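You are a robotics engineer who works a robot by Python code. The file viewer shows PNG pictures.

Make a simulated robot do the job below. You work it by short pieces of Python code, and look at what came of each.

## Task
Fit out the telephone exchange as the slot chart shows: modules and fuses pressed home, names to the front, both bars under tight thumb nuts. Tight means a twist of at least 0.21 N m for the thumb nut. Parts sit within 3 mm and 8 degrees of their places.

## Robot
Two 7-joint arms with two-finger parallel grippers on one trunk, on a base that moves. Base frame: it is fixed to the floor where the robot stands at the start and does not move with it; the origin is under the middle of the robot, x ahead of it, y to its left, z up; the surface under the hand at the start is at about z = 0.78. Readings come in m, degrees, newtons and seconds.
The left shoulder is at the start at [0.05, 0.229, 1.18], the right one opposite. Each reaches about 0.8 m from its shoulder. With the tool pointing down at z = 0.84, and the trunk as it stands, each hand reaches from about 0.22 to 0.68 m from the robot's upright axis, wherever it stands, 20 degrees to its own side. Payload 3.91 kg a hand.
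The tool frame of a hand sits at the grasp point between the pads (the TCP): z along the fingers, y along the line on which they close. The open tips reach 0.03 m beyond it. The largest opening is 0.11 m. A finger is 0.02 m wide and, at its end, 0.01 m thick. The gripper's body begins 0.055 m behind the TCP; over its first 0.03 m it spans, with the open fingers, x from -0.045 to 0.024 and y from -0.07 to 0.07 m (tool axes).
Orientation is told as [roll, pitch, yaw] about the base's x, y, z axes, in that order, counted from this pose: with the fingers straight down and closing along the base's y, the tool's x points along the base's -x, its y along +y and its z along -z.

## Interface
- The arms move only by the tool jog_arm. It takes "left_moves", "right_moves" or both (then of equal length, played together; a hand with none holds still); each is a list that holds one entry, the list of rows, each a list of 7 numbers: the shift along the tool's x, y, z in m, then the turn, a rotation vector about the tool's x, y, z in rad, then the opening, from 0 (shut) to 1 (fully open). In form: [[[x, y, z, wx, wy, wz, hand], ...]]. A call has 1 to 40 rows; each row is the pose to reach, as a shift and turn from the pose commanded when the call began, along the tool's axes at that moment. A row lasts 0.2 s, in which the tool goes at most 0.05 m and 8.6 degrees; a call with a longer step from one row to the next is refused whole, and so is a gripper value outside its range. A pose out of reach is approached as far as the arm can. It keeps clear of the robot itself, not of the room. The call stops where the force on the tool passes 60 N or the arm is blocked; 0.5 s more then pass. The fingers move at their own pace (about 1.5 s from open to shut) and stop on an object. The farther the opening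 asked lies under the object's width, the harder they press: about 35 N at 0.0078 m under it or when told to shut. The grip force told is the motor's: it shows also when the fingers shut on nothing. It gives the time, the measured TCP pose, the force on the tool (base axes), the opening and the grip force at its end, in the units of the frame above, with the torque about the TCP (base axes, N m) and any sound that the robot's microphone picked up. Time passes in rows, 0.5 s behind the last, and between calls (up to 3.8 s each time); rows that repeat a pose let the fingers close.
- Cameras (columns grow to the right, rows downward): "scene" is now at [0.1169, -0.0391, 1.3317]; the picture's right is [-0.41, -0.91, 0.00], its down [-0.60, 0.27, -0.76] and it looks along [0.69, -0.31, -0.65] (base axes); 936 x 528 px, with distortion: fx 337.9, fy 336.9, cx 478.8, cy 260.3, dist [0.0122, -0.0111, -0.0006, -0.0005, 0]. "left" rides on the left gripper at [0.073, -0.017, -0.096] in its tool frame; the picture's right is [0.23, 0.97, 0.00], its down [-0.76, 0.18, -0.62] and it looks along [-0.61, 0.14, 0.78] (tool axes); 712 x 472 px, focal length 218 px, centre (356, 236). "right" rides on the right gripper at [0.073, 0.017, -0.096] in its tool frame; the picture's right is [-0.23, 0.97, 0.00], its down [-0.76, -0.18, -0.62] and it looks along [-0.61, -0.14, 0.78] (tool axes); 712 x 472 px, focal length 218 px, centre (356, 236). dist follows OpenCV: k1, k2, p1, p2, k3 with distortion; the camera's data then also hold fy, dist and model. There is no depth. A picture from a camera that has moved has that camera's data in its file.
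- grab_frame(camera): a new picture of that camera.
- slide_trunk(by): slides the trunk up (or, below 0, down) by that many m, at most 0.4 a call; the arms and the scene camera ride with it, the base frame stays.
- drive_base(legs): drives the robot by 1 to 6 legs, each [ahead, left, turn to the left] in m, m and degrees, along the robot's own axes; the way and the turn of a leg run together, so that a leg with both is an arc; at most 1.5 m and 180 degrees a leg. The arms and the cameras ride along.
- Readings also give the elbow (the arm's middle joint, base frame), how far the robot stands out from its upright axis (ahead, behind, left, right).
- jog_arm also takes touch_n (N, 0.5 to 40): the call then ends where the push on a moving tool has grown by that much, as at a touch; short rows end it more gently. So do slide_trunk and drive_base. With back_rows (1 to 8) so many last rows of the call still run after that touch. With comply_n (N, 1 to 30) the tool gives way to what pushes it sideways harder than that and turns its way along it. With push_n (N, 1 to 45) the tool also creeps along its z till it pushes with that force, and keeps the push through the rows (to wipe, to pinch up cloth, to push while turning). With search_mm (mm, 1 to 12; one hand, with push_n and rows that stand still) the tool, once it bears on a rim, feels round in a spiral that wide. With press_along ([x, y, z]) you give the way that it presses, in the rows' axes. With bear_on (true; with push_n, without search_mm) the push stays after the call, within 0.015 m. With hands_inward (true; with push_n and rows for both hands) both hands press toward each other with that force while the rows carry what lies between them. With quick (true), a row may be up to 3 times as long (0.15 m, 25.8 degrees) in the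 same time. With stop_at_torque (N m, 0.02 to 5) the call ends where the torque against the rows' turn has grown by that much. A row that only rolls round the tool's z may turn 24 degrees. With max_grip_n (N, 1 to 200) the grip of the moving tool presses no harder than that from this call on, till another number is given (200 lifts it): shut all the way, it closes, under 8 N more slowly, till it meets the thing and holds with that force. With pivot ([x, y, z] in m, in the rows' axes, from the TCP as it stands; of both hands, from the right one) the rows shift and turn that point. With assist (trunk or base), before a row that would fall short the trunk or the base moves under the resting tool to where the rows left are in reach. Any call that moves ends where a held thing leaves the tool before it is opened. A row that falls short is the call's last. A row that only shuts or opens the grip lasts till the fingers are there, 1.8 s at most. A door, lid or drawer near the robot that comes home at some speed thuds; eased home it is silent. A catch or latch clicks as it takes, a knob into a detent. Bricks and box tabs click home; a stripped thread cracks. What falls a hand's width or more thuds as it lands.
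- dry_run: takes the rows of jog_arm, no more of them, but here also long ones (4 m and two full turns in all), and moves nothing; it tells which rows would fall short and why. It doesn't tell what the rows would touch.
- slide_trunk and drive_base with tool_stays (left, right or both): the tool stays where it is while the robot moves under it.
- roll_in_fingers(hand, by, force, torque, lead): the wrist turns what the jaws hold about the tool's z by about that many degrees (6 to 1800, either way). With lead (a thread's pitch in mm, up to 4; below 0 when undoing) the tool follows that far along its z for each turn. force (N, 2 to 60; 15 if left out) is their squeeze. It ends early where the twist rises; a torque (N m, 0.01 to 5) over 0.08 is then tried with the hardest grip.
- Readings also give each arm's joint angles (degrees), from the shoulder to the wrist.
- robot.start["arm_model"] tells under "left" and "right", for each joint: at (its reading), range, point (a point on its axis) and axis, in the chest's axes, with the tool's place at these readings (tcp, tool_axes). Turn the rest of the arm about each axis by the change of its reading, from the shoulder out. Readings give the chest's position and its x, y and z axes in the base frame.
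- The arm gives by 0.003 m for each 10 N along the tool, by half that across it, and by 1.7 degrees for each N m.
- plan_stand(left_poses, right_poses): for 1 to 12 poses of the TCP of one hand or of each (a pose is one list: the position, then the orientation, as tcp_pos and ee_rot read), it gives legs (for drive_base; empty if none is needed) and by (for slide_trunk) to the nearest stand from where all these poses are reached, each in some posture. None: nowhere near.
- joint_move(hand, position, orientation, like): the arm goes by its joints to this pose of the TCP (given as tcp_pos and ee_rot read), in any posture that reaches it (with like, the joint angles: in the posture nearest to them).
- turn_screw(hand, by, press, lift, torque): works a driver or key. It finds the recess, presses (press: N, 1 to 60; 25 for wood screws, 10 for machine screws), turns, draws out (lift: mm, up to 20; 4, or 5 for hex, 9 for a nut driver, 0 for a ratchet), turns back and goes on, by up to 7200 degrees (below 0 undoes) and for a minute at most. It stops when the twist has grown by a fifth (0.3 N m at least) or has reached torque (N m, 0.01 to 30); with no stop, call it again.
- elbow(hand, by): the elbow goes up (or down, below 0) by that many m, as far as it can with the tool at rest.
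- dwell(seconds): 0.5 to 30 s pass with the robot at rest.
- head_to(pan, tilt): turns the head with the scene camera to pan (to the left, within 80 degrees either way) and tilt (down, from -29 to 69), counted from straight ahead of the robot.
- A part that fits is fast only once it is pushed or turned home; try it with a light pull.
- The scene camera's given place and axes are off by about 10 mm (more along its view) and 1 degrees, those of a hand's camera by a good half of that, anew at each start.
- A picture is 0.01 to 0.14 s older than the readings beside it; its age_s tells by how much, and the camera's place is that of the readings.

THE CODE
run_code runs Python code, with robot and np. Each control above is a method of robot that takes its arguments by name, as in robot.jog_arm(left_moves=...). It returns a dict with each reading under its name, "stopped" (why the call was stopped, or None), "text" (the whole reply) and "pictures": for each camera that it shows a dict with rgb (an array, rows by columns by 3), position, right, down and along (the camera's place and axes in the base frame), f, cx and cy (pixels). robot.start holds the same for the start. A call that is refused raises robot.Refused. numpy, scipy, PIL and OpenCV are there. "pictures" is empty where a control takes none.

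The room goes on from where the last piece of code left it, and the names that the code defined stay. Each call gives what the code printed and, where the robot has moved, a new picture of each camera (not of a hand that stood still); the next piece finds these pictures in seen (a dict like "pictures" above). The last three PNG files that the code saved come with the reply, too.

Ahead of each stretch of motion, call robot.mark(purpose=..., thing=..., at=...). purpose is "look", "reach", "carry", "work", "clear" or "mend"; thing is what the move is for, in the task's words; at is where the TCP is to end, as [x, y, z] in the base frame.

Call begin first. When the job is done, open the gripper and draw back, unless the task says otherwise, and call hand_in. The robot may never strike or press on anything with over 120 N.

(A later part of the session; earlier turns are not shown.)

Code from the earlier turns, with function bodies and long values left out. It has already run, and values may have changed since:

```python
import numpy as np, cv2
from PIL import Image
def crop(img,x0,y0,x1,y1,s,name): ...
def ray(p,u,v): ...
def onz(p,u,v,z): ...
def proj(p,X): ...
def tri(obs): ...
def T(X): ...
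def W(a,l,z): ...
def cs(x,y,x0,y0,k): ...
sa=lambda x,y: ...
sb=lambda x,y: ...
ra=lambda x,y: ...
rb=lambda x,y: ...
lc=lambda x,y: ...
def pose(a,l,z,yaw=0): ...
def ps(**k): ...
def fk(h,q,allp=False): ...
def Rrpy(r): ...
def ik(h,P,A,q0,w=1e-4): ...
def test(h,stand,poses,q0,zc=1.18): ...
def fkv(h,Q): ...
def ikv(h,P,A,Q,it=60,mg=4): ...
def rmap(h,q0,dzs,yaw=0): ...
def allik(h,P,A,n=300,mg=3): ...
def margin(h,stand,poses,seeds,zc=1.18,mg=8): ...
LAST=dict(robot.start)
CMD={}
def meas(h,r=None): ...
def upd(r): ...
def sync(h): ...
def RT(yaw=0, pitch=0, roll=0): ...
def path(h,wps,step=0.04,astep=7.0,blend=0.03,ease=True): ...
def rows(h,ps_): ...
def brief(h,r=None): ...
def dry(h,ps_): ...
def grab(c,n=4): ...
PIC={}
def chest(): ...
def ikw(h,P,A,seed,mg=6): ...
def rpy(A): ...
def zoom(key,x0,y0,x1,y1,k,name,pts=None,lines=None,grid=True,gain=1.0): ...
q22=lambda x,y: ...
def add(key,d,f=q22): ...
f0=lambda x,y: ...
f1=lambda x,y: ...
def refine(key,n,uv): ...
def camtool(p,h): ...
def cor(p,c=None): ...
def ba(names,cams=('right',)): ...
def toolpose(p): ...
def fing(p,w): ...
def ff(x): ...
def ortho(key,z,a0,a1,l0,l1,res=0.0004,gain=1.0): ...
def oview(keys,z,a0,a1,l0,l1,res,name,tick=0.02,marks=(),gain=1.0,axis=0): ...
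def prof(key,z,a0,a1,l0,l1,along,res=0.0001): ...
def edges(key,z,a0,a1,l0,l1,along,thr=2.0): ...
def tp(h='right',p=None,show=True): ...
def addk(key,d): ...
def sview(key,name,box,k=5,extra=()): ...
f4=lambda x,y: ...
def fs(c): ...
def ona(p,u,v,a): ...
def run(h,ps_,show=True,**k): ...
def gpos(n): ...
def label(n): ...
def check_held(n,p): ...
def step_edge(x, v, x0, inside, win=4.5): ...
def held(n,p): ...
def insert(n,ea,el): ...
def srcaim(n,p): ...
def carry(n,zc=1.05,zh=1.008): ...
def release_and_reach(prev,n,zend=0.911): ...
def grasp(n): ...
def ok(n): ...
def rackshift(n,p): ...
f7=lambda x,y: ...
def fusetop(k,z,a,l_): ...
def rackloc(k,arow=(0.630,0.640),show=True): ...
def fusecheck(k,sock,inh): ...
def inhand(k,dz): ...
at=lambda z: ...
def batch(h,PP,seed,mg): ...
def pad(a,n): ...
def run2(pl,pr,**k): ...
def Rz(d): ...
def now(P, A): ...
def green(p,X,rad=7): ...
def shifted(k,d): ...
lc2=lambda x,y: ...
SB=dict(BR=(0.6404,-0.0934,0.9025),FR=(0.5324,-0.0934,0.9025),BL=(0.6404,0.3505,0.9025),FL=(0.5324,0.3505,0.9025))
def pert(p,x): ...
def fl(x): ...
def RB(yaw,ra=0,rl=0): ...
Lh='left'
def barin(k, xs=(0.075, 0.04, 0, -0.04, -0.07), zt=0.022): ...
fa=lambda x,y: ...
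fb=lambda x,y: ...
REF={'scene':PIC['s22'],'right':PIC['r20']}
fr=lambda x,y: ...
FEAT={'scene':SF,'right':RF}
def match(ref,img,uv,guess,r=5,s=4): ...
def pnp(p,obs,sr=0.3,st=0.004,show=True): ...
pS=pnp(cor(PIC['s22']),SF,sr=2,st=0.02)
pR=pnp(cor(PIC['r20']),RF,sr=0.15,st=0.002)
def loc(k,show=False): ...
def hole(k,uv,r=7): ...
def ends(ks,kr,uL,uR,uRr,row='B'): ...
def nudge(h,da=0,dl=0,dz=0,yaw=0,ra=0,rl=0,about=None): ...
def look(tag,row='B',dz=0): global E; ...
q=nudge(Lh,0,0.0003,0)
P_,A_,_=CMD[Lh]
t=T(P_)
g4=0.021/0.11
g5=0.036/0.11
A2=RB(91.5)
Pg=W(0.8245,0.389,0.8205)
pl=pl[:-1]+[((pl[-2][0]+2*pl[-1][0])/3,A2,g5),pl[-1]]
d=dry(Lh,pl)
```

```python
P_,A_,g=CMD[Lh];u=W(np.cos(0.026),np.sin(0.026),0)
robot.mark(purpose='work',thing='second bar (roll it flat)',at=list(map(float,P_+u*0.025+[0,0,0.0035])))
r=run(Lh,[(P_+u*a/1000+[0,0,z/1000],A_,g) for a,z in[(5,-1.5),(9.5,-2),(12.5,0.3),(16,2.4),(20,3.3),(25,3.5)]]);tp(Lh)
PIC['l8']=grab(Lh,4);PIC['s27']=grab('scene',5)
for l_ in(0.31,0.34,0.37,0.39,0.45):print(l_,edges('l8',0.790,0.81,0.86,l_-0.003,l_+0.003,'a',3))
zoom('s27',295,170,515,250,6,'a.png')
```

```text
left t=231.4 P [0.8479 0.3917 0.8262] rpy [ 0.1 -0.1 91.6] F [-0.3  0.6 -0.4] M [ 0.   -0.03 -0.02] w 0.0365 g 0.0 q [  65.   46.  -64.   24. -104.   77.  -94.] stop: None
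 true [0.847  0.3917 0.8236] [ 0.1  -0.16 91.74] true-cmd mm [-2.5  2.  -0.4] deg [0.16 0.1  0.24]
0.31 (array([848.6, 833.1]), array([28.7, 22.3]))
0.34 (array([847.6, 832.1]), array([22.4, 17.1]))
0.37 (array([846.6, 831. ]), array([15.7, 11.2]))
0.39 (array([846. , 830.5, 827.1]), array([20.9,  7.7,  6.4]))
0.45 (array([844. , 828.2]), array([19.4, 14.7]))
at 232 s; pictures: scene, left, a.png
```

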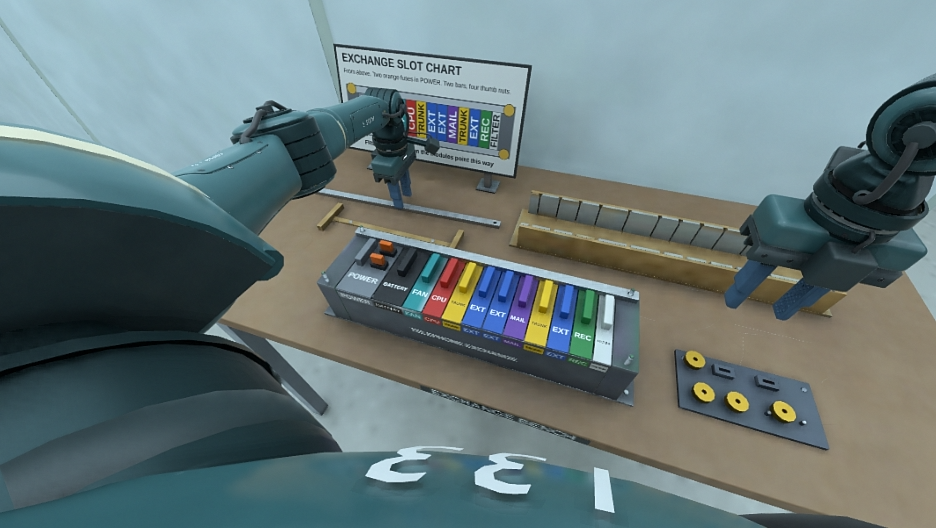

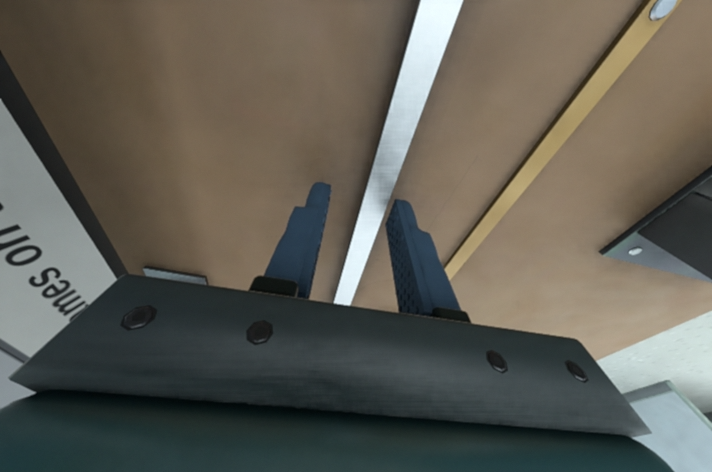

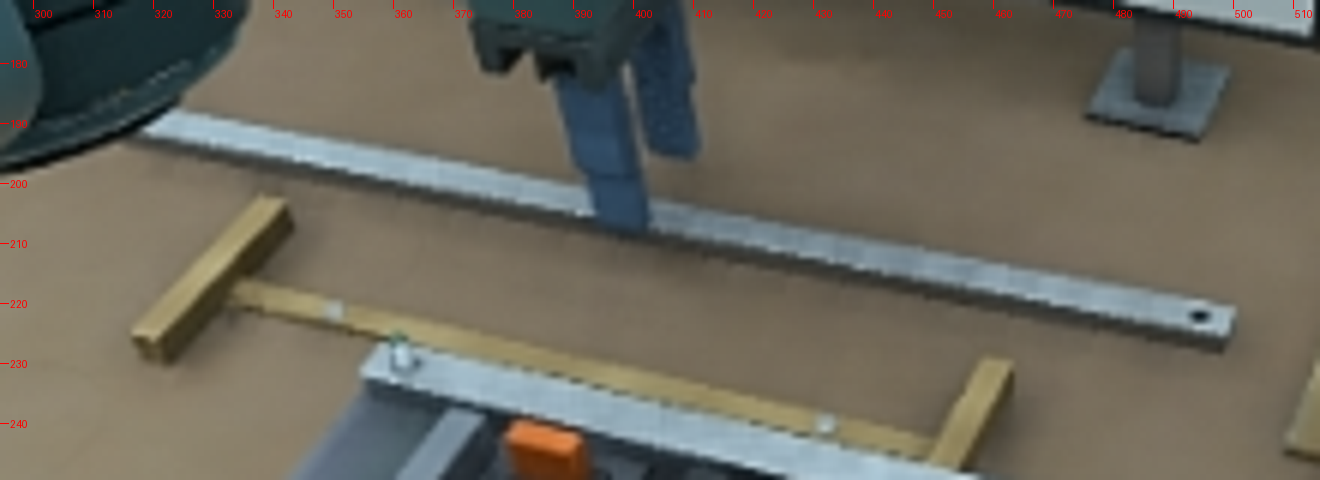

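```python
q=nudge(Lh,-0.0085,-0.002,0,yaw=0.2);g6=0.028/0.11
robot.mark(purpose='reach',thing='second bar',at=list(map(float,q[0]+[0,0,-0.012])))
r=run(Lh,[(q[0]+W(0.003,0,-0.001),q[1],g),(q[0]+[0,0,-0.006],q[1],g),(q[0]+[0,0,-0.0115],q[1],g6)],touch_n=5);tp(Lh)
PIC['l9']=grab(Lh,3);b=barin('l9',xs=(0.075,0.04,0.02));print(b)
assert abs(b[-1][0])<3
q=nudge(Lh,-b[-1][0]/1000*0.8,0,0)
r=run(Lh,[(q[0],q[1],g6*0.9),(q[0],q[1],0),(q[0],q[1],0)]);tp(Lh);assert 0.013<r['left_width']<0.018
PIC['l10']=grab(Lh,3);print(barin('l10',xs=(0.075,0.04,0.02)))
t=T(CMD[Lh][0]);A1=RB(89.65,0);Ph=W(0.5362,0.1285,0.944)
pl=path(Lh,[(W(t[0]-0.02,t[1],0.965),q[1],0),(W(0.545,0.137,0.975),A1,0),(Ph,A1,0)],step=0.035,blend=[0.05,0.018])
pl=[(CMD[Lh][0]+[0,0,0.006],q[1],0)]+pl
d=dry(Lh,pl);assert 'every row' in d['text']
robot.mark(purpose='carry',thing='second bar',at=list(map(float,W(0.5362,0.1285,0.913))))
r=run(Lh,pl);tp(Lh)
PIC['l11']=grab(Lh,4);PIC['s28']=grab('scene',6);PIC['r28']=grab('right',4)
zoom('s28',290,230,390,320,8,'a.png');zoom('s28',580,320,680,400,8,'b.png');zoom('r28',190,190,330,300,7,'c.png');print(barin('l11',xs=(0.075,0.04,0.02)))
```

```text
left t=232.8 P [0.8407 0.3889 0.8131] rpy [-0.  -0.2 91.6] F [-1.4  0.2 -0.1] M [-0.05 -0.01  0.04] w 0.0286 g 0.1 q [  62.   48.  -64.   29. -103.   76.  -91.] stop: None
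 true [0.8398 0.388  0.8124] [ 0.16 -0.12 91.75] true-cmd mm [-1.2  0.4 -0.1] deg [0.11 0.16 0.05]
[(np.float64(1.15), np.float64(15.4)), (np.float64(1.2), np.float64(15.5)), (np.float64(1.22), np.float64(15.55))]
left t=233.7 P [0.8391 0.3891 0.8134] rpy [-0.  -0.2 91.6] F [ 1.4 -0.  -0.3] M [0.02 0.02 0.  ] w 0.0153 g 34.8 q [  62.   49.  -64.   30. -103.   76.  -91.] stop: None
   {'left_mean force': [0.44, -0.62, 0.38], 'right_mean force': [-0.02, 0.34, -0.02]}
 true [0.8393 0.389  0.8113] [ 0.06 -0.16 91.69] true-cmd mm [-0.7  1.4 -1.2] deg [ 0.15  0.06 -0.01]
[(np.float64(-0.55), np.float64(15.4)), (np.float64(-0.48), np.float64(15.45)), (np.float64(-0.45), np.float64(15.5))]
every row is in reach
left t=237.9 P [0.5362 0.1279 0.9458] rpy [ 0.3 -0.3 89.7] F [ 0.5 -0.  -2.5] M [-0.01  0.01  0.02] w 0.0153 g 35.5 q [  62.   65.  -68.  137. -101.   96.   -2.] stop: None
 true [0.5365 0.1289 0.9444] [ 0.29 -0.26 89.78] true-cmd mm [0.3 0.4 0.4] deg [0.26 0.29 0.13]
[(np.float64(-0.55), np.float64(15.4)), (np.float64(-0.45), np.float64(15.3)), (np.float64(-0.4), np.float64(15.0))]
at 238 s; pictures: scene, left, a.png, b.png, c.png
```

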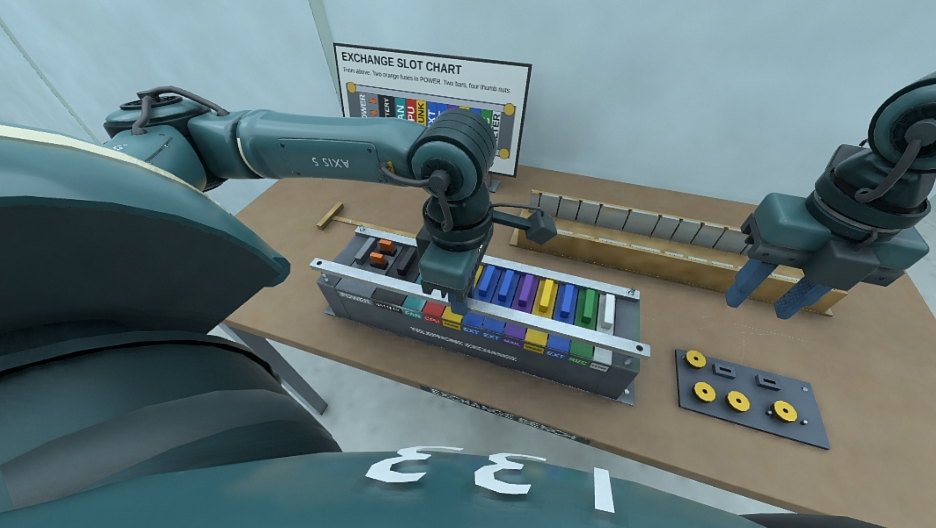

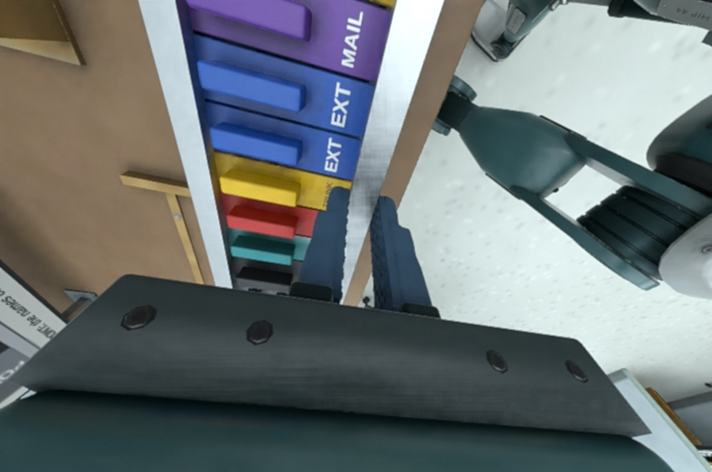

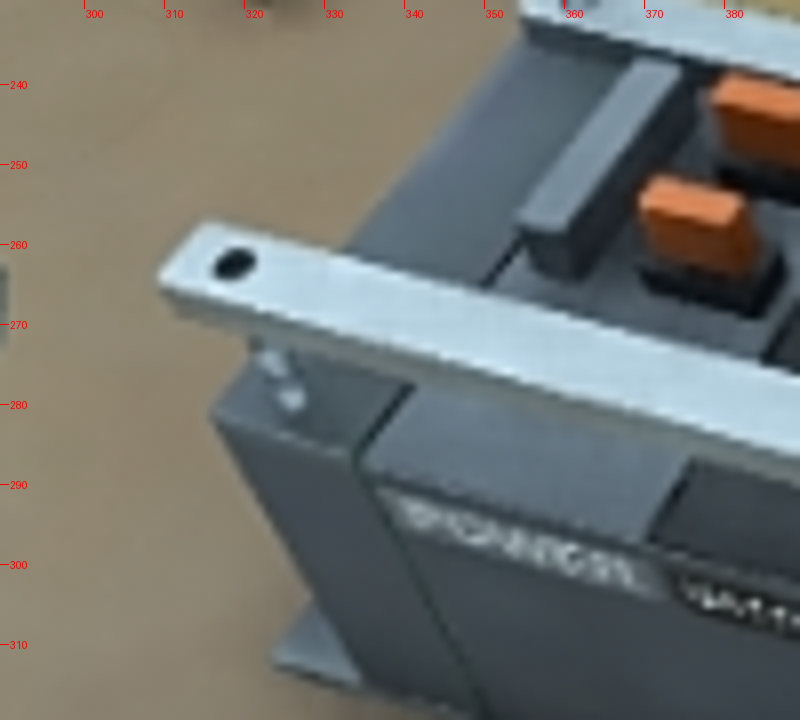

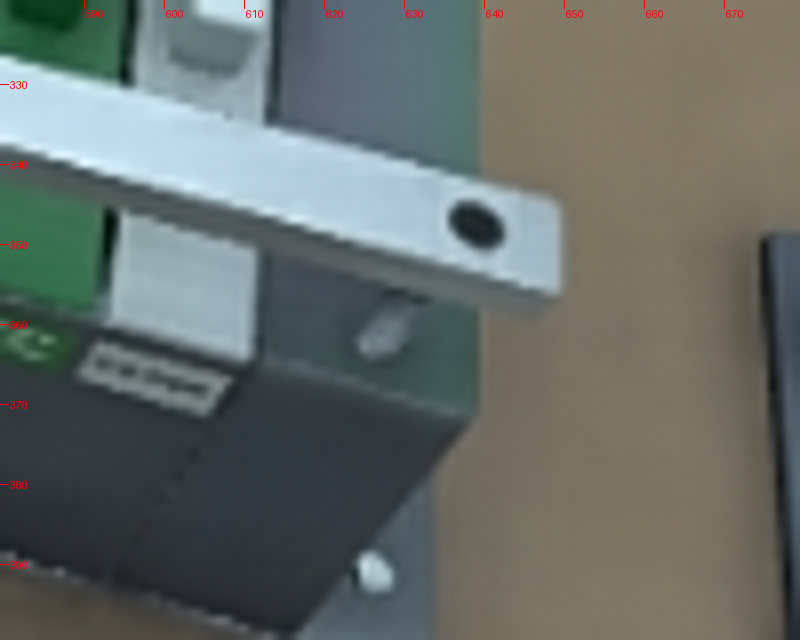

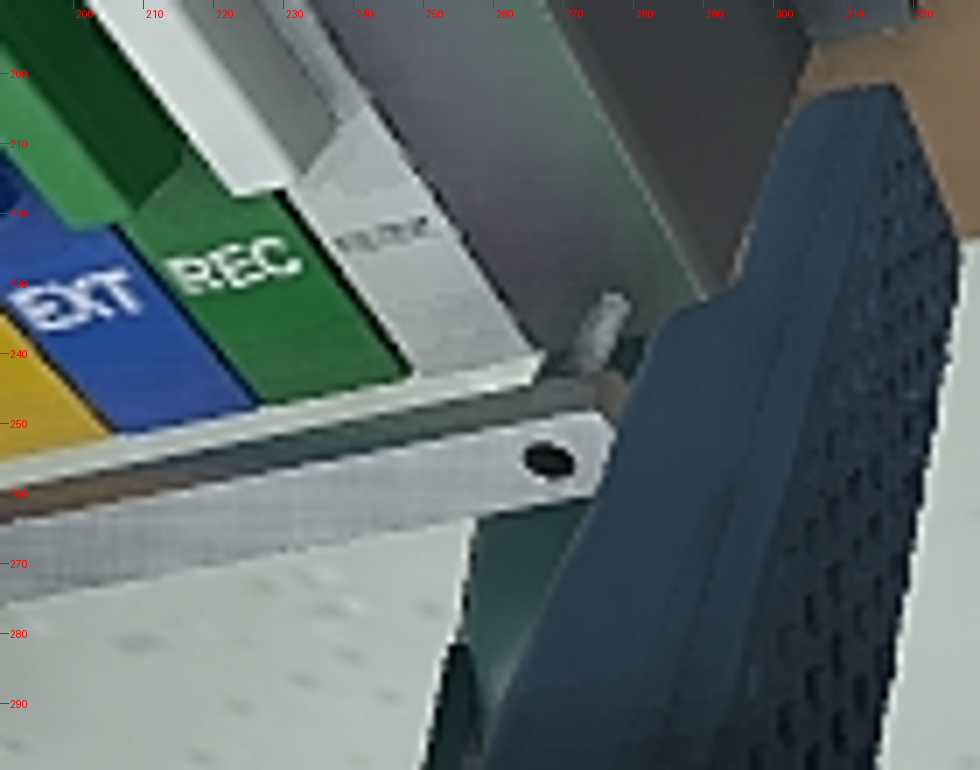

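```python
RP={'scene':pS,'right':pR}
def addfeat(c,boxes):
    out=[]
    for X,uv in FEAT[c]:
        out.append((T(onz(RP[c],*uv,X[2])),uv))
    G=cv2.cvtColor(REF[c]['rgb'],cv2.COLOR_RGB2GRAY)
    for (a0,a1,l0,l1,z) in boxes:
        m=np.zeros(G.shape,np.uint8);cv2.fillPoly(m,[proj(RP[c],[W(a0,l0,z),W(a0,l1,z),W(a1,l1,z),W(a1,l0,z)]).astype(np.int32)],1)
        for uv in cv2.goodFeaturesToTrack(G,14,0.05,9,mask=m)[:,0]:out.append((T(onz(RP[c],*uv,z)),uv))
    return out
FEAT={'scene':addfeat('scene',[(0.56,0.615,-0.07,0.0,0.89),(0.56,0.615,0.24,0.34,0.89),(0.54,0.64,-0.39,-0.2,0.79)]),'right':addfeat('right',[(0.55,0.615,-0.07,0.05,0.89),(0.54,0.64,-0.39,-0.12,0.79)])}
def loc(k,show=False):
    p=PIC[k];c=p['cam'];obs=[];p0=cor(p);pr=cor(REF[c])
    for X,uv in FEAT[c]:
        g=np.array(uv)+proj(p0,W(*X))[0]-proj(pr,W(*X))[0];u,sc=match(REF[c]['rgb'],p['rgb'],uv,g)
        if sc>0.93:obs.append((X,u))
    q=dict(RP[c]);q['position']=RP[c]['position']+p0['position']-pr['position']
    return pnp(q,obs,0.2,0.003,show=show)
loc('s28',True);loc('r28',True)
E=ends('s28','r28',cs(235,264,290,230,8),cs(477,225,580,320,8),cs(549,460,190,190,7),'F')
print(edges('l11',0.8905,0.62,0.66,0.10,0.11,'a',3),edges('l6',0.8805,0.56,0.635,0.14,0.147,'a',3))
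```

```text
pnp 19 [ 0.03 -0.03  0.05] [-0.2 -0.7 -0.3] res [-0.2 -0.1 -0.1 -0.4  0.3  0.1  0.1 -0.1  0.2  0.2  0.2  0.1  0.1  0.2 -0.1  0.1  0.2  0.2  0.2 -0.1 -0.1  0.1 -0.2  0.  -0.1  0.  -0.2 -0.  -0.1
  0.  -0.  -0.1  0.2  0.1 -0.1 -0.2 -0.4 -0.1]
 pnp 31 [-0.01 -0.02  0.01] [-0.2  0.   0. ] res [-0.  -0.1  0.1 -0.1 -0.1 -0.1 -0.  -0.  -0.   0.  -0.  -0.   0.   0.   0.  -0.  -0.  -0.  -0.1  0.1  0.  -0.   0.  -0.   0.   0.  -0.   0.1  0.
  0.1 -0.1 -0.   0.   0.1 -0.   0.   0.   0.   0.   0.   0.   0.  -0.  -0.   0.   0.   0.1 -0.  -0.1 -0.  -0.1  0.   0.   0.1  0.  -0.   0.1  0.
 -0.1  0.   0.  -0.1]
 hole tops minus stud tops, mm: right [ 0.9 -2.7 18.6] miss [0.2 0.2] left [-0.9 -2.7 20.9] px [318.8 262.6] [639.1 347.7] [268.  255.4]
(array([651.5, 635.6]), array([11.7, 20.3])) (array([627. , 621.7]), array([22.3,  6.1]))
at 238 s; pictures: none, as the robot has not moved
```

```python
import inspect
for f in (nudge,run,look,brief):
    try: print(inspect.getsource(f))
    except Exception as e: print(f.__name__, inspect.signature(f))
print(T(CMD[Lh][0]), CMD[Lh][2], E)
robot.mark(purpose="carry", thing="front bar", at=[float(x) for x in W(0.5365,0.1315,0.912)])
p=nudge(Lh,da=0,dl=0.0026,dz=-0.005,yaw=-0.2)
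r=run(Lh,[p])
brief(r)
```

```text
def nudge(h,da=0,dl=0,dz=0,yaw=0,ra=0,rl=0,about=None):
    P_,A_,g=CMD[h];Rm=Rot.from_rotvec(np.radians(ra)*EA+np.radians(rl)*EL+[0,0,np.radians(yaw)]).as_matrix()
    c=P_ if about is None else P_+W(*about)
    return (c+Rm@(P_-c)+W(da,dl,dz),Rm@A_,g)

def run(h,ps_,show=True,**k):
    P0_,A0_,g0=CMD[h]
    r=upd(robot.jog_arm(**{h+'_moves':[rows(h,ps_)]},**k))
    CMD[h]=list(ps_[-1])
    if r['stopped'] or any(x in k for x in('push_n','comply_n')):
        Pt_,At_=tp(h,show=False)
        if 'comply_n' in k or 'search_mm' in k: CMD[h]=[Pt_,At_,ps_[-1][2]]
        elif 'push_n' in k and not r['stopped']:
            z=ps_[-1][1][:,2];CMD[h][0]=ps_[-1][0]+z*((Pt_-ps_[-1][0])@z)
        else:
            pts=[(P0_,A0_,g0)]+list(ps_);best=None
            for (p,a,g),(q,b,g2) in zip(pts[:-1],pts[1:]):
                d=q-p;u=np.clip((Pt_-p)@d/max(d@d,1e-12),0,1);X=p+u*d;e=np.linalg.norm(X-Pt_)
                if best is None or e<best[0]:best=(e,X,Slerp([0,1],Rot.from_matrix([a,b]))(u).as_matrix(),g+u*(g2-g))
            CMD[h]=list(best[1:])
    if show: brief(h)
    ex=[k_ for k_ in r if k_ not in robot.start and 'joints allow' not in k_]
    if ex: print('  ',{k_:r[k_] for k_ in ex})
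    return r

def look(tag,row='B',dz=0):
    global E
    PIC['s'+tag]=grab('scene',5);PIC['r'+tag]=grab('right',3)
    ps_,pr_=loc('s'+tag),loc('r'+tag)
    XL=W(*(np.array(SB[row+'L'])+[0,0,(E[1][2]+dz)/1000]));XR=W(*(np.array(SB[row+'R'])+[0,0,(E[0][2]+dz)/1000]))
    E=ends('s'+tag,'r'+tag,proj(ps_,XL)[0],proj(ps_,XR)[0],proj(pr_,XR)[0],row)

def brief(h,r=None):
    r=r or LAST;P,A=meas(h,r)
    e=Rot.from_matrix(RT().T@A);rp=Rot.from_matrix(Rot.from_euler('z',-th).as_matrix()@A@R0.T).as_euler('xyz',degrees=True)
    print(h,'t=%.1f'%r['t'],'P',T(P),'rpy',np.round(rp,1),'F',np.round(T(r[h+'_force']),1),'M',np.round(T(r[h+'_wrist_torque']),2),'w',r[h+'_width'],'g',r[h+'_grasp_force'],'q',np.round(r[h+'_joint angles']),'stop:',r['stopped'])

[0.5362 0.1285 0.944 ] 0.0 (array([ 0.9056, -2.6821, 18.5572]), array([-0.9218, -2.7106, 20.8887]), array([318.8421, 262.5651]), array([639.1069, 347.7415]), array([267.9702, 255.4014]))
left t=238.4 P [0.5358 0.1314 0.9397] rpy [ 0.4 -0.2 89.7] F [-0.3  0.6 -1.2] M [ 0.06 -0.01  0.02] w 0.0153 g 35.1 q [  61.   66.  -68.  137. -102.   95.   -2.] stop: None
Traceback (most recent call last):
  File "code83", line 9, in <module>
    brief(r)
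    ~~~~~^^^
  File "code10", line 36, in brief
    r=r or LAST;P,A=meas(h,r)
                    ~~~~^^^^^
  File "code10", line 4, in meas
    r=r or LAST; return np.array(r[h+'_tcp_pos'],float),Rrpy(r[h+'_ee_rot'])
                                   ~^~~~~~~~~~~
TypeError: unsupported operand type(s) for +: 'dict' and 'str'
at 238 s; pictures: scene, left
```

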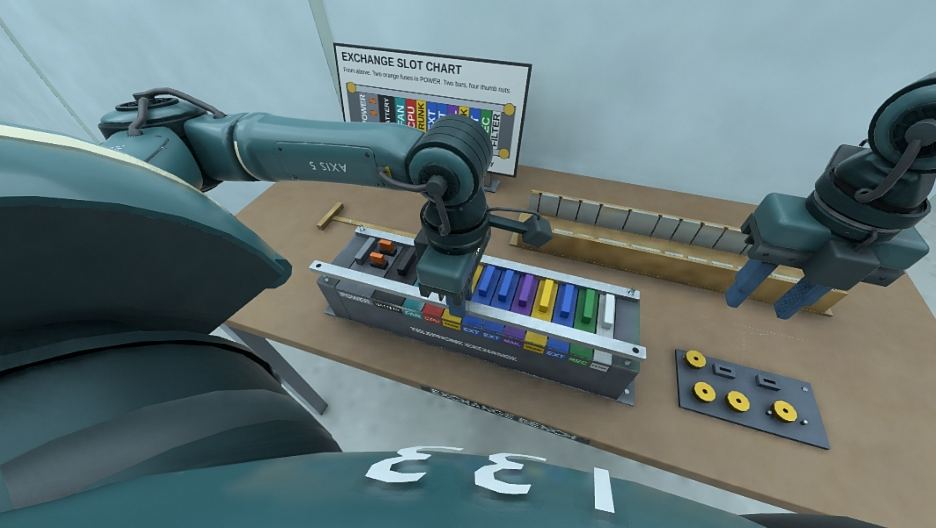

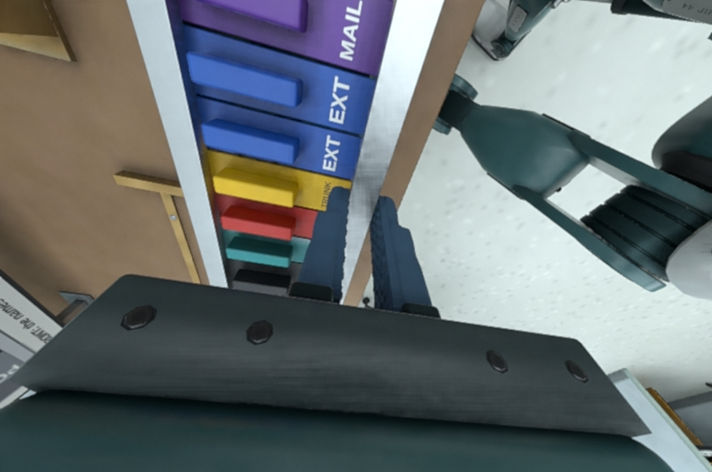

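```python
look('F3','F',-5)
print(E)
```

```text
hole tops minus stud tops, mm: right [-0.2  0.1 13.5] miss [0.3 0.3] left [-2.2  0.1 15.5] px [318.1 265.2] [635.2 349.9] [267.5 253.2]
(array([-0.1607,  0.0864, 13.459 ]), array([-2.1938,  0.098 , 15.4625]), array([318.1055, 265.1628]), array([635.2339, 349.8881]), array([267.4595, 253.1585]))
at 238 s; pictures: none, as the robot has not moved
```

```python
PIC['lF3']=grab('left',3)
ps_=loc('sF3');pr_=loc('rF3')
def mk(p,nm,z): return proj(p,W(SB[nm][0],SB[nm][1],z))
zoom('sF3',300,245,345,290,16,'z1.png',pts=[mk(ps_,'FL',0.9025),mk(ps_,'FL',0.8805),mk(ps_,'FL',0.9025+0.0145)])
zoom('rF3',235,215,305,285,10,'z2.png',pts=[mk(pr_,'FR',0.9025),mk(pr_,'FR',0.8805),mk(pr_,'FR',0.9025+0.0135)])
Image.fromarray(PIC['rF3']['rgb']).save('z3.png')
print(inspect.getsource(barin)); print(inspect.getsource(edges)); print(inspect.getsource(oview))
print(tp(Lh))
```

```text
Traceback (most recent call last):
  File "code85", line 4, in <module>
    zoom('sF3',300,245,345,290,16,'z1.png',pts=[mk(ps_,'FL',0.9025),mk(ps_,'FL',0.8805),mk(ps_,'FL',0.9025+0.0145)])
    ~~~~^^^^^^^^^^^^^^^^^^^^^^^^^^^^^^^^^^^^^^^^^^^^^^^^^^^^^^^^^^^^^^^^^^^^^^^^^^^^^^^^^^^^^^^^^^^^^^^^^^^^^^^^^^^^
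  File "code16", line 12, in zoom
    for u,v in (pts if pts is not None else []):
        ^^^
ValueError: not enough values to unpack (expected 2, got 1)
at 238 s; pictures: none, as the robot has not moved
```

```python
def mk(p,nm,z): return proj(p,W(SB[nm][0],SB[nm][1],z))[0]
zoom('sF3',300,245,345,290,16,'z1.png',pts=[mk(ps_,'FL',0.9025),mk(ps_,'FL',0.8805),mk(ps_,'FL',0.9025+0.0145)])
zoom('rF3',235,215,305,285,10,'z2.png',pts=[mk(pr_,'FR',0.9025),mk(pr_,'FR',0.8805),mk(pr_,'FR',0.9025+0.0135)])
Image.fromarray(PIC['rF3']['rgb']).save('z3.png')
print(tp(Lh))
```

```text
 true [0.5334 0.1308 0.94  ] [ 0.41 -0.26 89.82] true-cmd mm [-2.8 -0.3  1. ] deg [0.26 0.4  0.37]
(array([ 0.5456, -0.0623,  0.94  ]), array([[-0.3499, -0.9368, -0.0051],
       [-0.9368,  0.3499,  0.0067],
       [-0.0045,  0.0071, -1.    ]]))
at 238 s; pictures: z1.png, z2.png, z3.png
```

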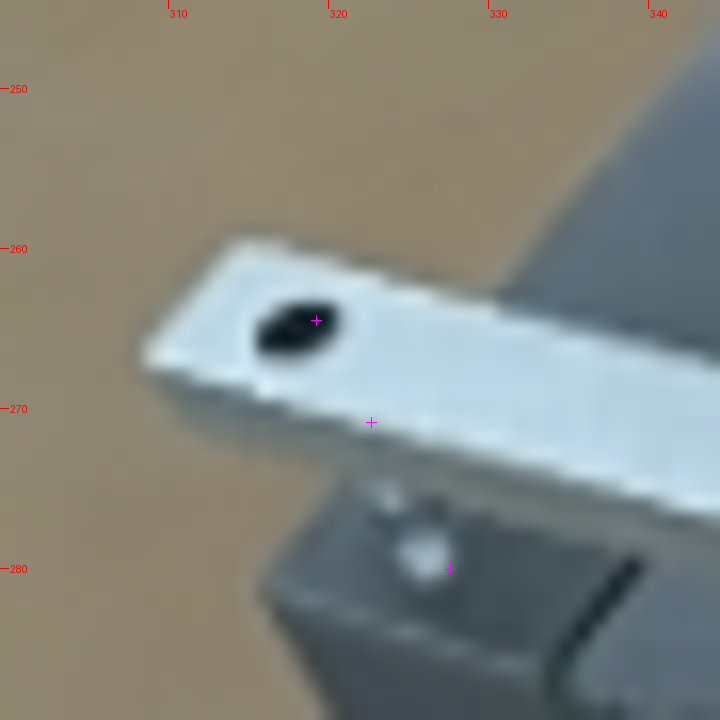

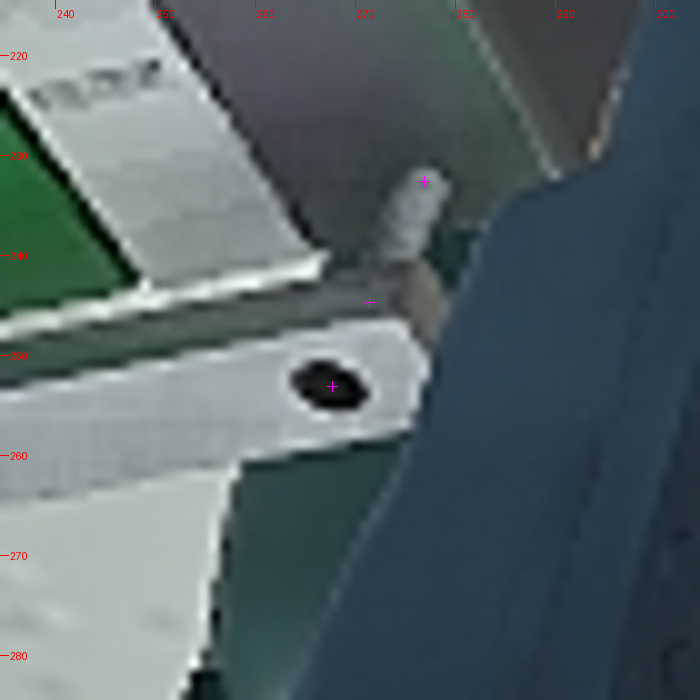

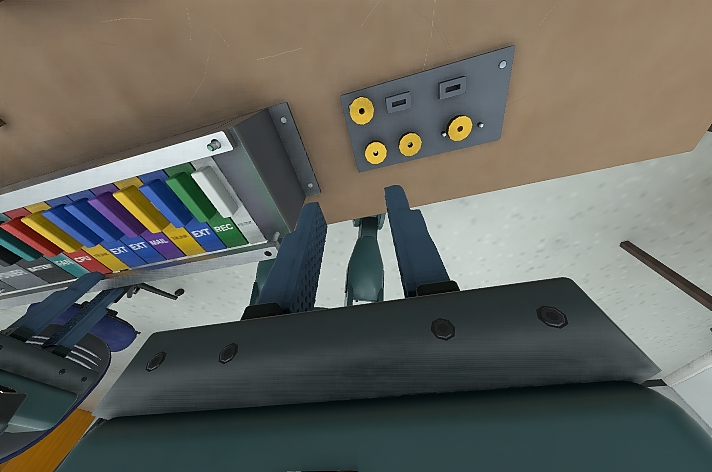

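```python
for l_ in (0.02,0.04,0.06,0.08,0.10,0.12,0.16,0.20,0.24):
    try:
        print(l_,'rear',edges('lF3',0.8905,0.622,0.66,l_-0.005,l_+0.005,'a',2.0),' front',edges('lF3',0.917,0.515,0.555,l_-0.005,l_+0.005,'a',2.0), ' plate', edges('lF3',0.8805,0.515,0.56,l_-0.005,l_+0.005,'a',2.0))
    except Exception as e: print(l_,e)
print(barin('lF3'))
zoom('lF3',330,270,400,330,10,'z1.png',gain=1.3)
oview(['lF3'],0.917,0.50,0.57,0.03,0.37,0.0003,'z2.png')
oview(['lF3'],0.8905,0.50,0.67,0.0,0.37,0.0003,'z3.png')
```

```text
0.02 rear (array([], dtype=float64), array([], dtype=float64))  front (array([], dtype=float64), array([], dtype=float64))  plate (array([], dtype=float64), array([], dtype=float64))
0.04 rear (array([], dtype=float64), array([], dtype=float64))  front (array([525.7]), array([4.5]))  plate (array([538. , 517.3]), array([10. , 18.8]))
0.06 rear (array([], dtype=float64), array([], dtype=float64))  front (array([554.4, 552.4, 541.2, 525.7]), array([ 2. ,  9.5, 22.3, 21.7]))  plate (array([559.4, 553. , 538.1, 517.3]), array([ 8. ,  8.1, 20. , 19.2]))
0.08 rear (array([649.6, 633.7, 629.3]), array([12.8, 21.4,  3.5]))  front (array([553. , 551.6, 541.2, 525.7]), array([ 4.2,  9.9, 16.4, 16.3]))  plate (array([558.8, 552.1, 538.1, 517.3]), array([ 6.6,  6.7, 15.4, 15.3]))
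0.1 rear (array([649.7, 633.8]), array([11.8, 20.2]))  front (array([551.5, 541.2, 525.7]), array([8.4, 9.6, 8. ]))  plate (array([538.1, 517.3]), array([11.4, 10.8]))
0.12 rear (array([649.9, 633.9, 629.2]), array([11.4, 18.7,  5.2]))  front (array([551.5, 541.1, 525.7]), array([3.8, 8.6, 5.2]))  plate (array([559.7, 558.5, 556.9, 555.1, 553.6, 551.8, 538.1, 517.3]), array([ 2.5,  7.2,  5.3,  6. ,  5.9, 10.8,  7. ,  5. ]))
0.16 rear (array([650.1, 634.1]), array([ 8.8, 16.5]))  front (array([536.2, 525.7, 519.1]), array([13.7,  9.3,  3.5]))  plate (array([553.6, 535.9, 517.1]), array([3.8, 9.1, 9.8]))
0.2 rear (array([659.2, 657.5, 650.4, 634.2]), array([ 9. ,  5. ,  8.5, 15.3]))  front (array([531.3, 525.7]), array([10.3,  7.6]))  plate (array([530.7, 517.3]), array([9.3, 8.2]))
0.24 rear (array([659.4, 657.7, 650.6, 634.3]), array([ 5.7,  3.3,  7.4, 15.1]))  front (array([], dtype=float64), array([], dtype=float64))  plate (array([525.6, 517.3]), array([10.7,  7.3]))
[(np.float64(-0.58), np.float64(15.35)), (np.float64(-0.45), np.float64(15.4)), (np.float64(0.2), np.float64(14.2)), (np.float64(3.12), np.float64(8.55)), (np.float64(5.02), np.float64(4.85))]
at 238 s; pictures: z1.png, z2.png, z3.png
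```

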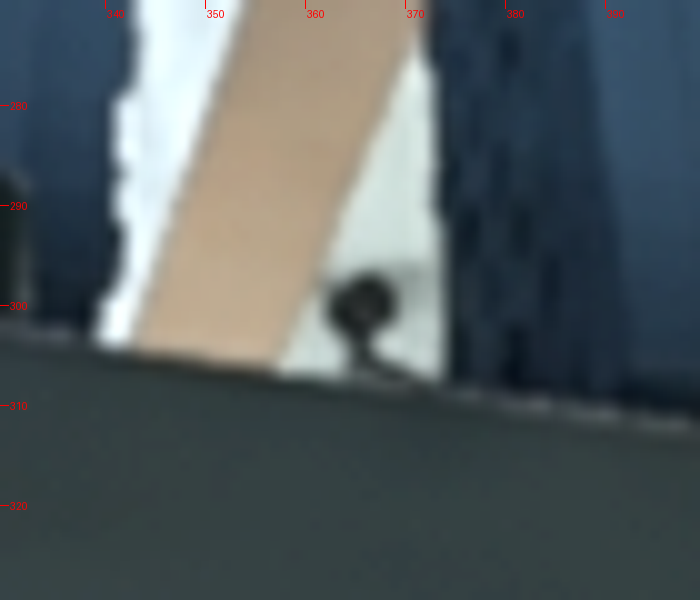

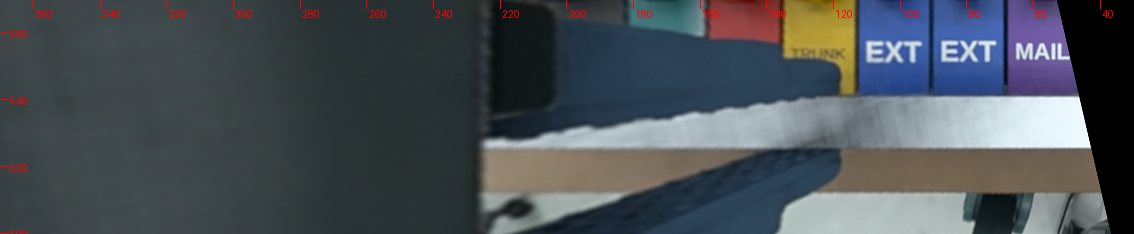

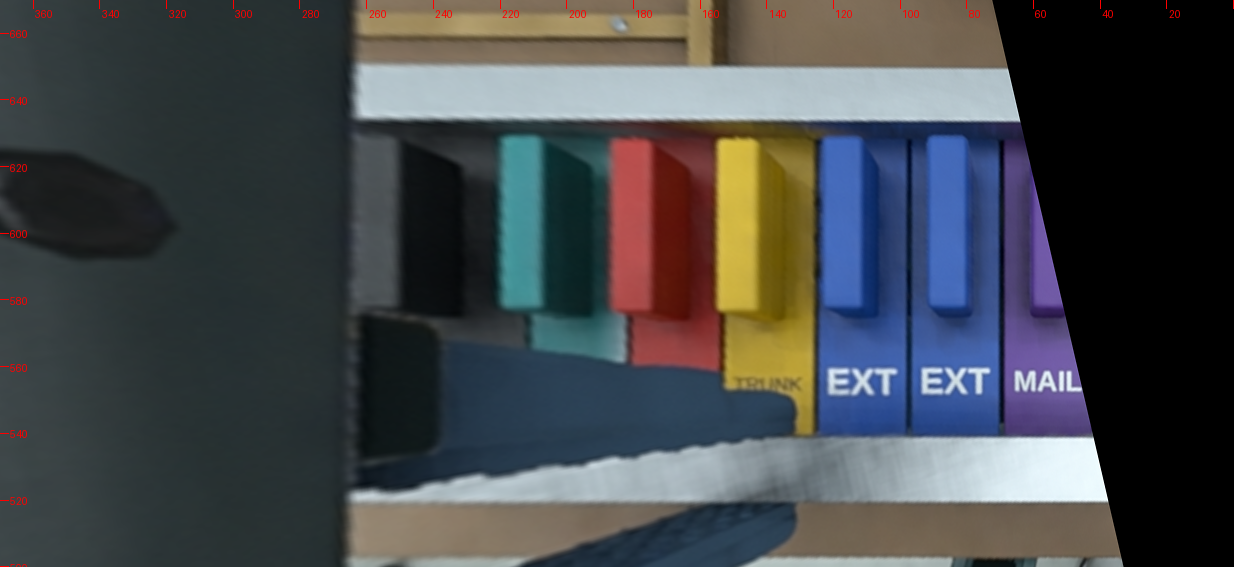

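```python
r=run(Lh,[nudge(Lh,da=0.0011,dz=-0.002,yaw=-0.27)])
look('F4','F',-2)
PIC['lF4']=grab('left',3)
for l_ in (0.06,0.08,0.10,0.12,0.16,0.20,0.24):
    print(l_,'rear',edges('lF4',0.8905,0.628,0.655,l_-0.005,l_+0.005,'a',5.0)[0],' front',edges('lF4',0.915,0.52,0.546,l_-0.005,l_+0.005,'a',4.0)[0])
```

```text
left t=239.0 P [0.5356 0.1302 0.937 ] rpy [ 0.3 -0.3 89.2] F [-0.6 -0.3 -1.6] M [-0.01 -0.    0.  ] w 0.0153 g 35.0 q [  60.   66.  -69.  137. -102.   95.   -3.] stop: None
 hole tops minus stud tops, mm: right [-0.3  0.4 11.4] miss [0.2 0.2] left [ 1.9  0.4 13.3] px [320.  264.2] [634.3 350.8] [267.9 252.1]
0.06 rear []  front [543.7 528.4]
0.08 rear [649.4 633.8]  front [543.9 528.6]
0.1 rear [649.6 633.9]  front [544.1 528.8]
0.12 rear [649.7 634. ]  front [544.2 529. ]
0.16 rear [649.9 634.2]  front [539.7 529.4]
0.2 rear [650.3 634.3]  front [534.7 529.8]
0.24 rear [650.5 634.4]  front []
at 239 s; pictures: scene
```

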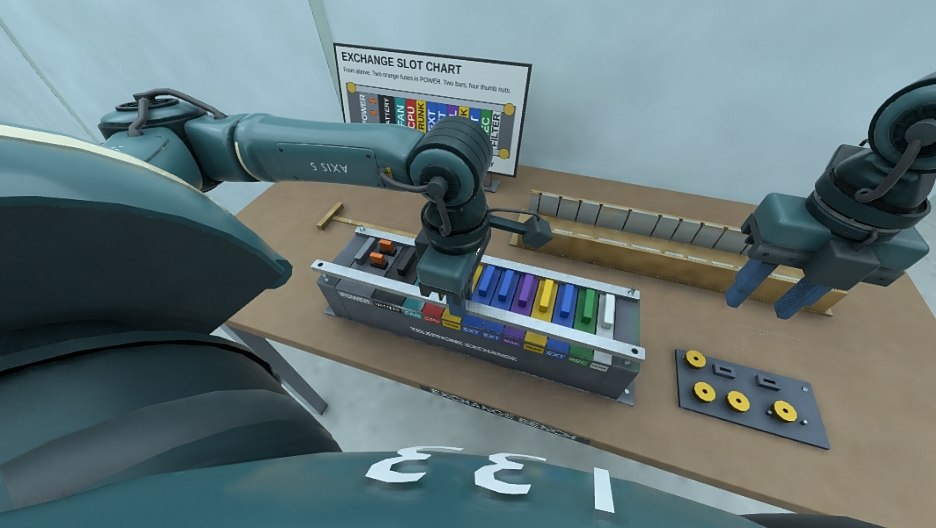

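```python
tp(Lh);tp(Lh)
print(LAST['left_joint angles'],LAST['left_ee_rot'])
```

```text
true [0.5364 0.1311 0.9362] [ 0.45 -0.21 89.25] true-cmd mm [-0.9 -0.  -0.8] deg [0.21 0.45 0.07]
 true [0.5364 0.1311 0.9362] [ 0.45 -0.21 89.25] true-cmd mm [-0.9 -0.  -0.8] deg [0.21 0.45 0.07]
[60.5, 65.5, -68.6, 136.9, -102.0, 94.9, -3.3] [0.3, -0.3, 68.9]
at 239 s; pictures: none, as the robot has not moved
```

```python
r=run(Lh,[nudge(Lh,da=-0.0006,dl=-0.0002,dz=-0.001,yaw=0.35)],touch_n=3)
tp(Lh)
look('F5','F',-1)
PIC['lF5']=grab('left',3)
for l_ in (0.06,0.08,0.10,0.12,0.16,0.20,0.24):
    print(l_,'rear',edges('lF5',0.8905,0.628,0.655,l_-0.005,l_+0.005,'a',5.0)[0],' front',edges('lF5',0.914,0.52,0.546,l_-0.005,l_+0.005,'a',4.0)[0])
```

```text
left t=239.8 P [0.5352 0.1309 0.9358] rpy [ 0.3 -0.3 89.8] F [-0.3 -0.3 -1.1] M [ 0.   -0.03 -0.02] w 0.0153 g 35.7 q [  60.   66.  -69.  137. -102.   95.   -3.] stop: None
 true [0.5353 0.1324 0.9362] [ 0.37 -0.27 89.83] true-cmd mm [-1.4  1.5  0.2] deg [0.27 0.37 0.3 ]
 hole tops minus stud tops, mm: right [ 1.   0.3 10.3] miss [0.3 0.3] left [-1.   0.3 12.4] px [319.1 266. ] [634.1 350.2] [267.7 250.4]
0.06 rear []  front [543.2 527.9]
0.08 rear [649.9 634. ]  front [543.2 527.8]
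0.1 rear [650.  634.1]  front [543.2 527.9]
0.12 rear [650.1 634.2 629.7]  front [543.1 527.8]
0.16 rear [650.4 634.4]  front [538.4 527.8 521.4]
0.2 rear [650.6 634.5]  front [533.5 527.8]
0.24 rear [650.9 634.6]  front []
at 240 s; pictures: scene
```

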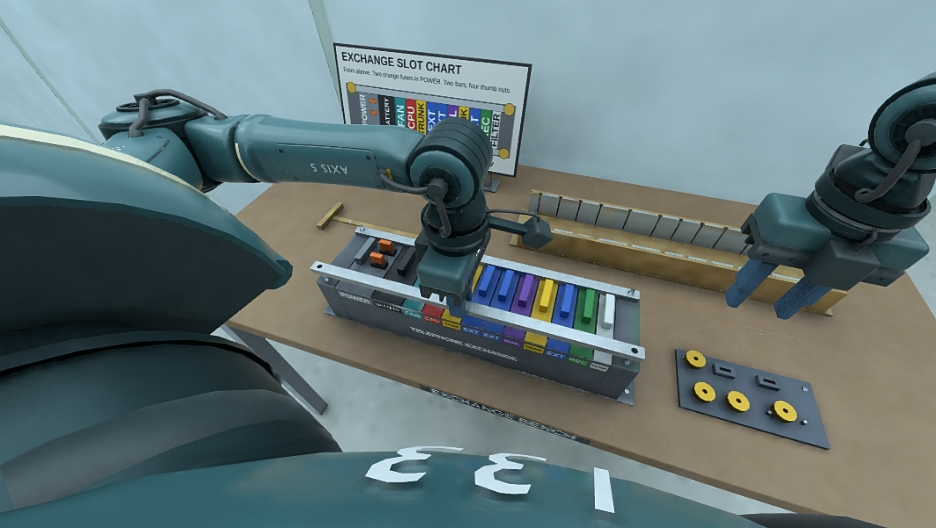

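```python
ps=[nudge(Lh,da=-0.0006,dz=-0.0006),nudge(Lh,da=-0.0006,dz=-0.0016),nudge(Lh,da=0.0005,dz=-0.002),nudge(Lh,da=0.0005,dz=-0.005),nudge(Lh,da=0.0002,dz=-0.009),nudge(Lh,da=0.0,dz=-0.013)]
r=run(Lh,ps,touch_n=3)
tp(Lh)
PIC['sF6']=grab('scene',5);PIC['rF6']=grab('right',3)
zoom('sF6',300,245,345,290,16,'z1.png')
zoom('rF6',235,215,305,285,10,'z2.png')
```

```text
left t=241.3 P [0.5374 0.1309 0.9343] rpy [ 0.3 -0.2 89.7] F [-0.7  0.9 -1.3] M [-0.12  0.03 -0.06] w 0.0153 g 34.7 q [  60.   66.  -69.  137. -102.   95.   -3.] stop: stopped in row 5 (left hand): the force on the tool changed by as much as was asked; the commanded pose now lies on the row's line, as far along as the tool got
   {'stopped in row 5 (left hand)': "the force on the tool changed by as much as was asked; the commanded pose now lies on the row's line, as far along as the tool got"}
 true [0.536  0.1315 0.935 ] [ 0.25 -0.12 89.7 ] true-cmd mm [-0.1  0.6  0. ] deg [0.12 0.25 0.17]
at 241 s; pictures: scene, z1.png, z2.png
```

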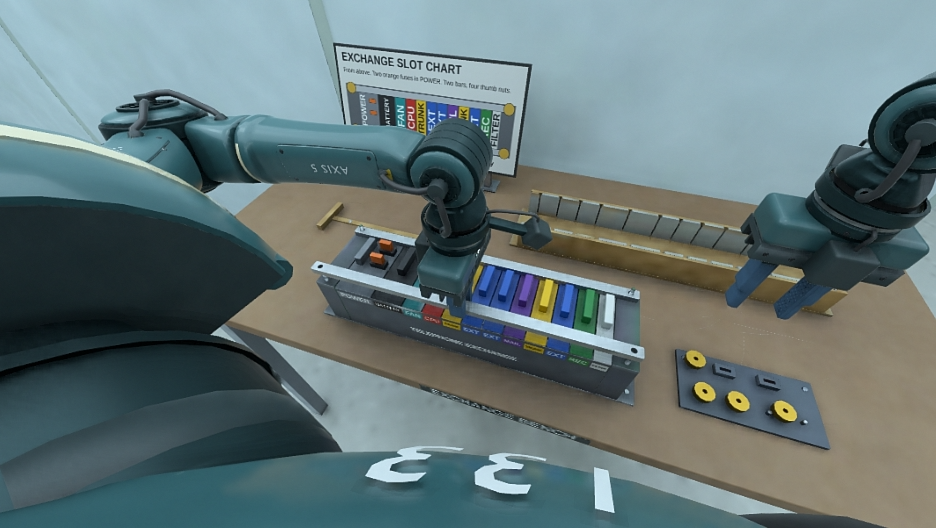

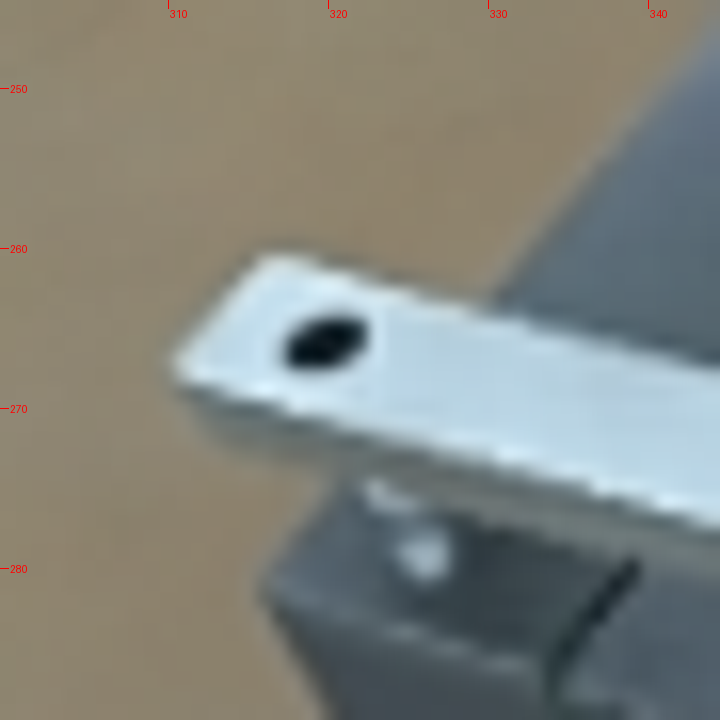

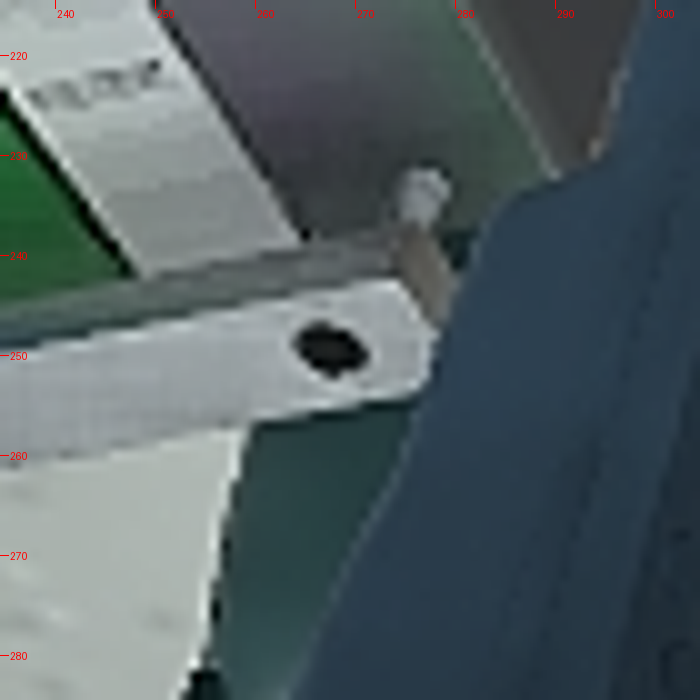

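```python
look('F6','F',-1)
print(LAST['text'][:1500])
PIC['lF6']=grab('left',3)
for l_ in (0.06,0.08,0.10,0.12,0.16,0.20,0.24):
    print(l_,'rear',edges('lF6',0.8905,0.628,0.655,l_-0.005,l_+0.005,'a',5.0)[0],' front',edges('lF6',0.913,0.52,0.546,l_-0.005,l_+0.005,'a',4.0)[0])
print(barin('lF6'))
```

```text
hole tops minus stud tops, mm: right [1.6 0.4 9.4] miss [0.2 0.2] left [ 0.2  0.4 11.1] px [319.9 266. ] [633.7 350.1] [267.6 249.5]
t: 241.3
left_tcp_pos: [0.5494, -0.0637, 0.9343]
left_ee_rot: [0.3, -0.2, 69.4]
left_force: [-0.3, 1.1, -1.3]
left_wrist_torque: [-0.1, 0.07, -0.06]
left_width: 0.0153
left_grasp_force: 34.7
left_joint angles: [60.1, 65.5, -68.7, 136.8, -102.4, 94.6, -3.0]
left_elbow: [0.6217, 0.2259, 1.1081]
right_tcp_pos: [0.489, -0.398, 0.9993]
right_ee_rot: [0.1, -0.1, 158.7]
right_force: [0.1, 1.0, 0.4]
right_wrist_torque: [0.01, -0.01, 0.04]
right_width: 0.0393
right_grasp_force: 0.1
right_joint angles: [96.6, 23.5, -96.0, 91.7, -83.9, 86.6, 49.9]
right_elbow: [0.2182, -0.5228, 1.2042]
left joints allow a turn about the tool's z of: [170.0, -180.0]
trunk travel left (down, up): [-0.393, 0.11]
robot x, y, heading: [0.1648, -0.054, -39.1]
stands out: [0.572, 0.295, 0.566, 0.395]
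chest position: [0.1649, -0.0511, 1.1715]
chest axes: [[0.7759, -0.6308, -0.0001], [0.6308, 0.7759, -0.0001], [0.0001, 0.0, 1.0]]
head pan, tilt: [36.0, 48.0]
stopped in row 5 (left hand): the force on the tool changed by as much as was asked; the commanded pose now lies on the row's line, as far along as the tool got
0.06 rear []  front [543.9 528.5]
0.08 rear [650.1 634.3]  front [543.9 528.5]
0.1 rear [650.2 634.3]  front [544.  528.6]
0.12 rear [650.3 634.4 629.8]  front [543.9 528.6]
0.16 rear [650.6 634.6]  front [539.1 528.7]
0.2 rear [650.8 634.8]  front [534.1 528.8]
0.24 rear [651.1 634.9]  front []
[(np.float64(-0.6), np.float64(15.4)), (np.float64(-0.5), np.float64(15.4)), (np.float64(0.22), np.float64(14.25)), (np.float64(3.17), np.float64(8.55)), (np.float64(5.07), np.float64(4.85))]
at 241 s; pictures: none, as the robot has not moved
```

```python
ps=[nudge(Lh,da=-0.0005,dz=0.001),nudge(Lh,da=-0.0017,dl=-0.0003,dz=0.001),nudge(Lh,da=-0.0017,dl=-0.0003,dz=0.0),nudge(Lh,da=-0.0017,dl=-0.0003,dz=-0.0016)]
r=run(Lh,ps)
tp(Lh)
look('F7','F',-1)
```

```text
left t=242.5 P [0.5349 0.1312 0.9337] rpy [ 0.4 -0.3 89.7] F [-0.6  0.2 -2. ] M [-0.01 -0.   -0.02] w 0.0153 g 34.7 q [  60.   66.  -69.  137. -103.   94.   -3.] stop: None
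 true [0.5343 0.1312 0.9333] [ 0.41 -0.23 89.72] true-cmd mm [-0.1  0.6 -0.1] deg [0.23 0.41 0.19]
 hole tops minus stud tops, mm: right [0.4 0.2 7.1] miss [0.2 0.2] left [-1.   0.2  9.2] px [319.8 267.5] [633.3 352. ] [268.9 248.9]
at 242 s; pictures: scene
```

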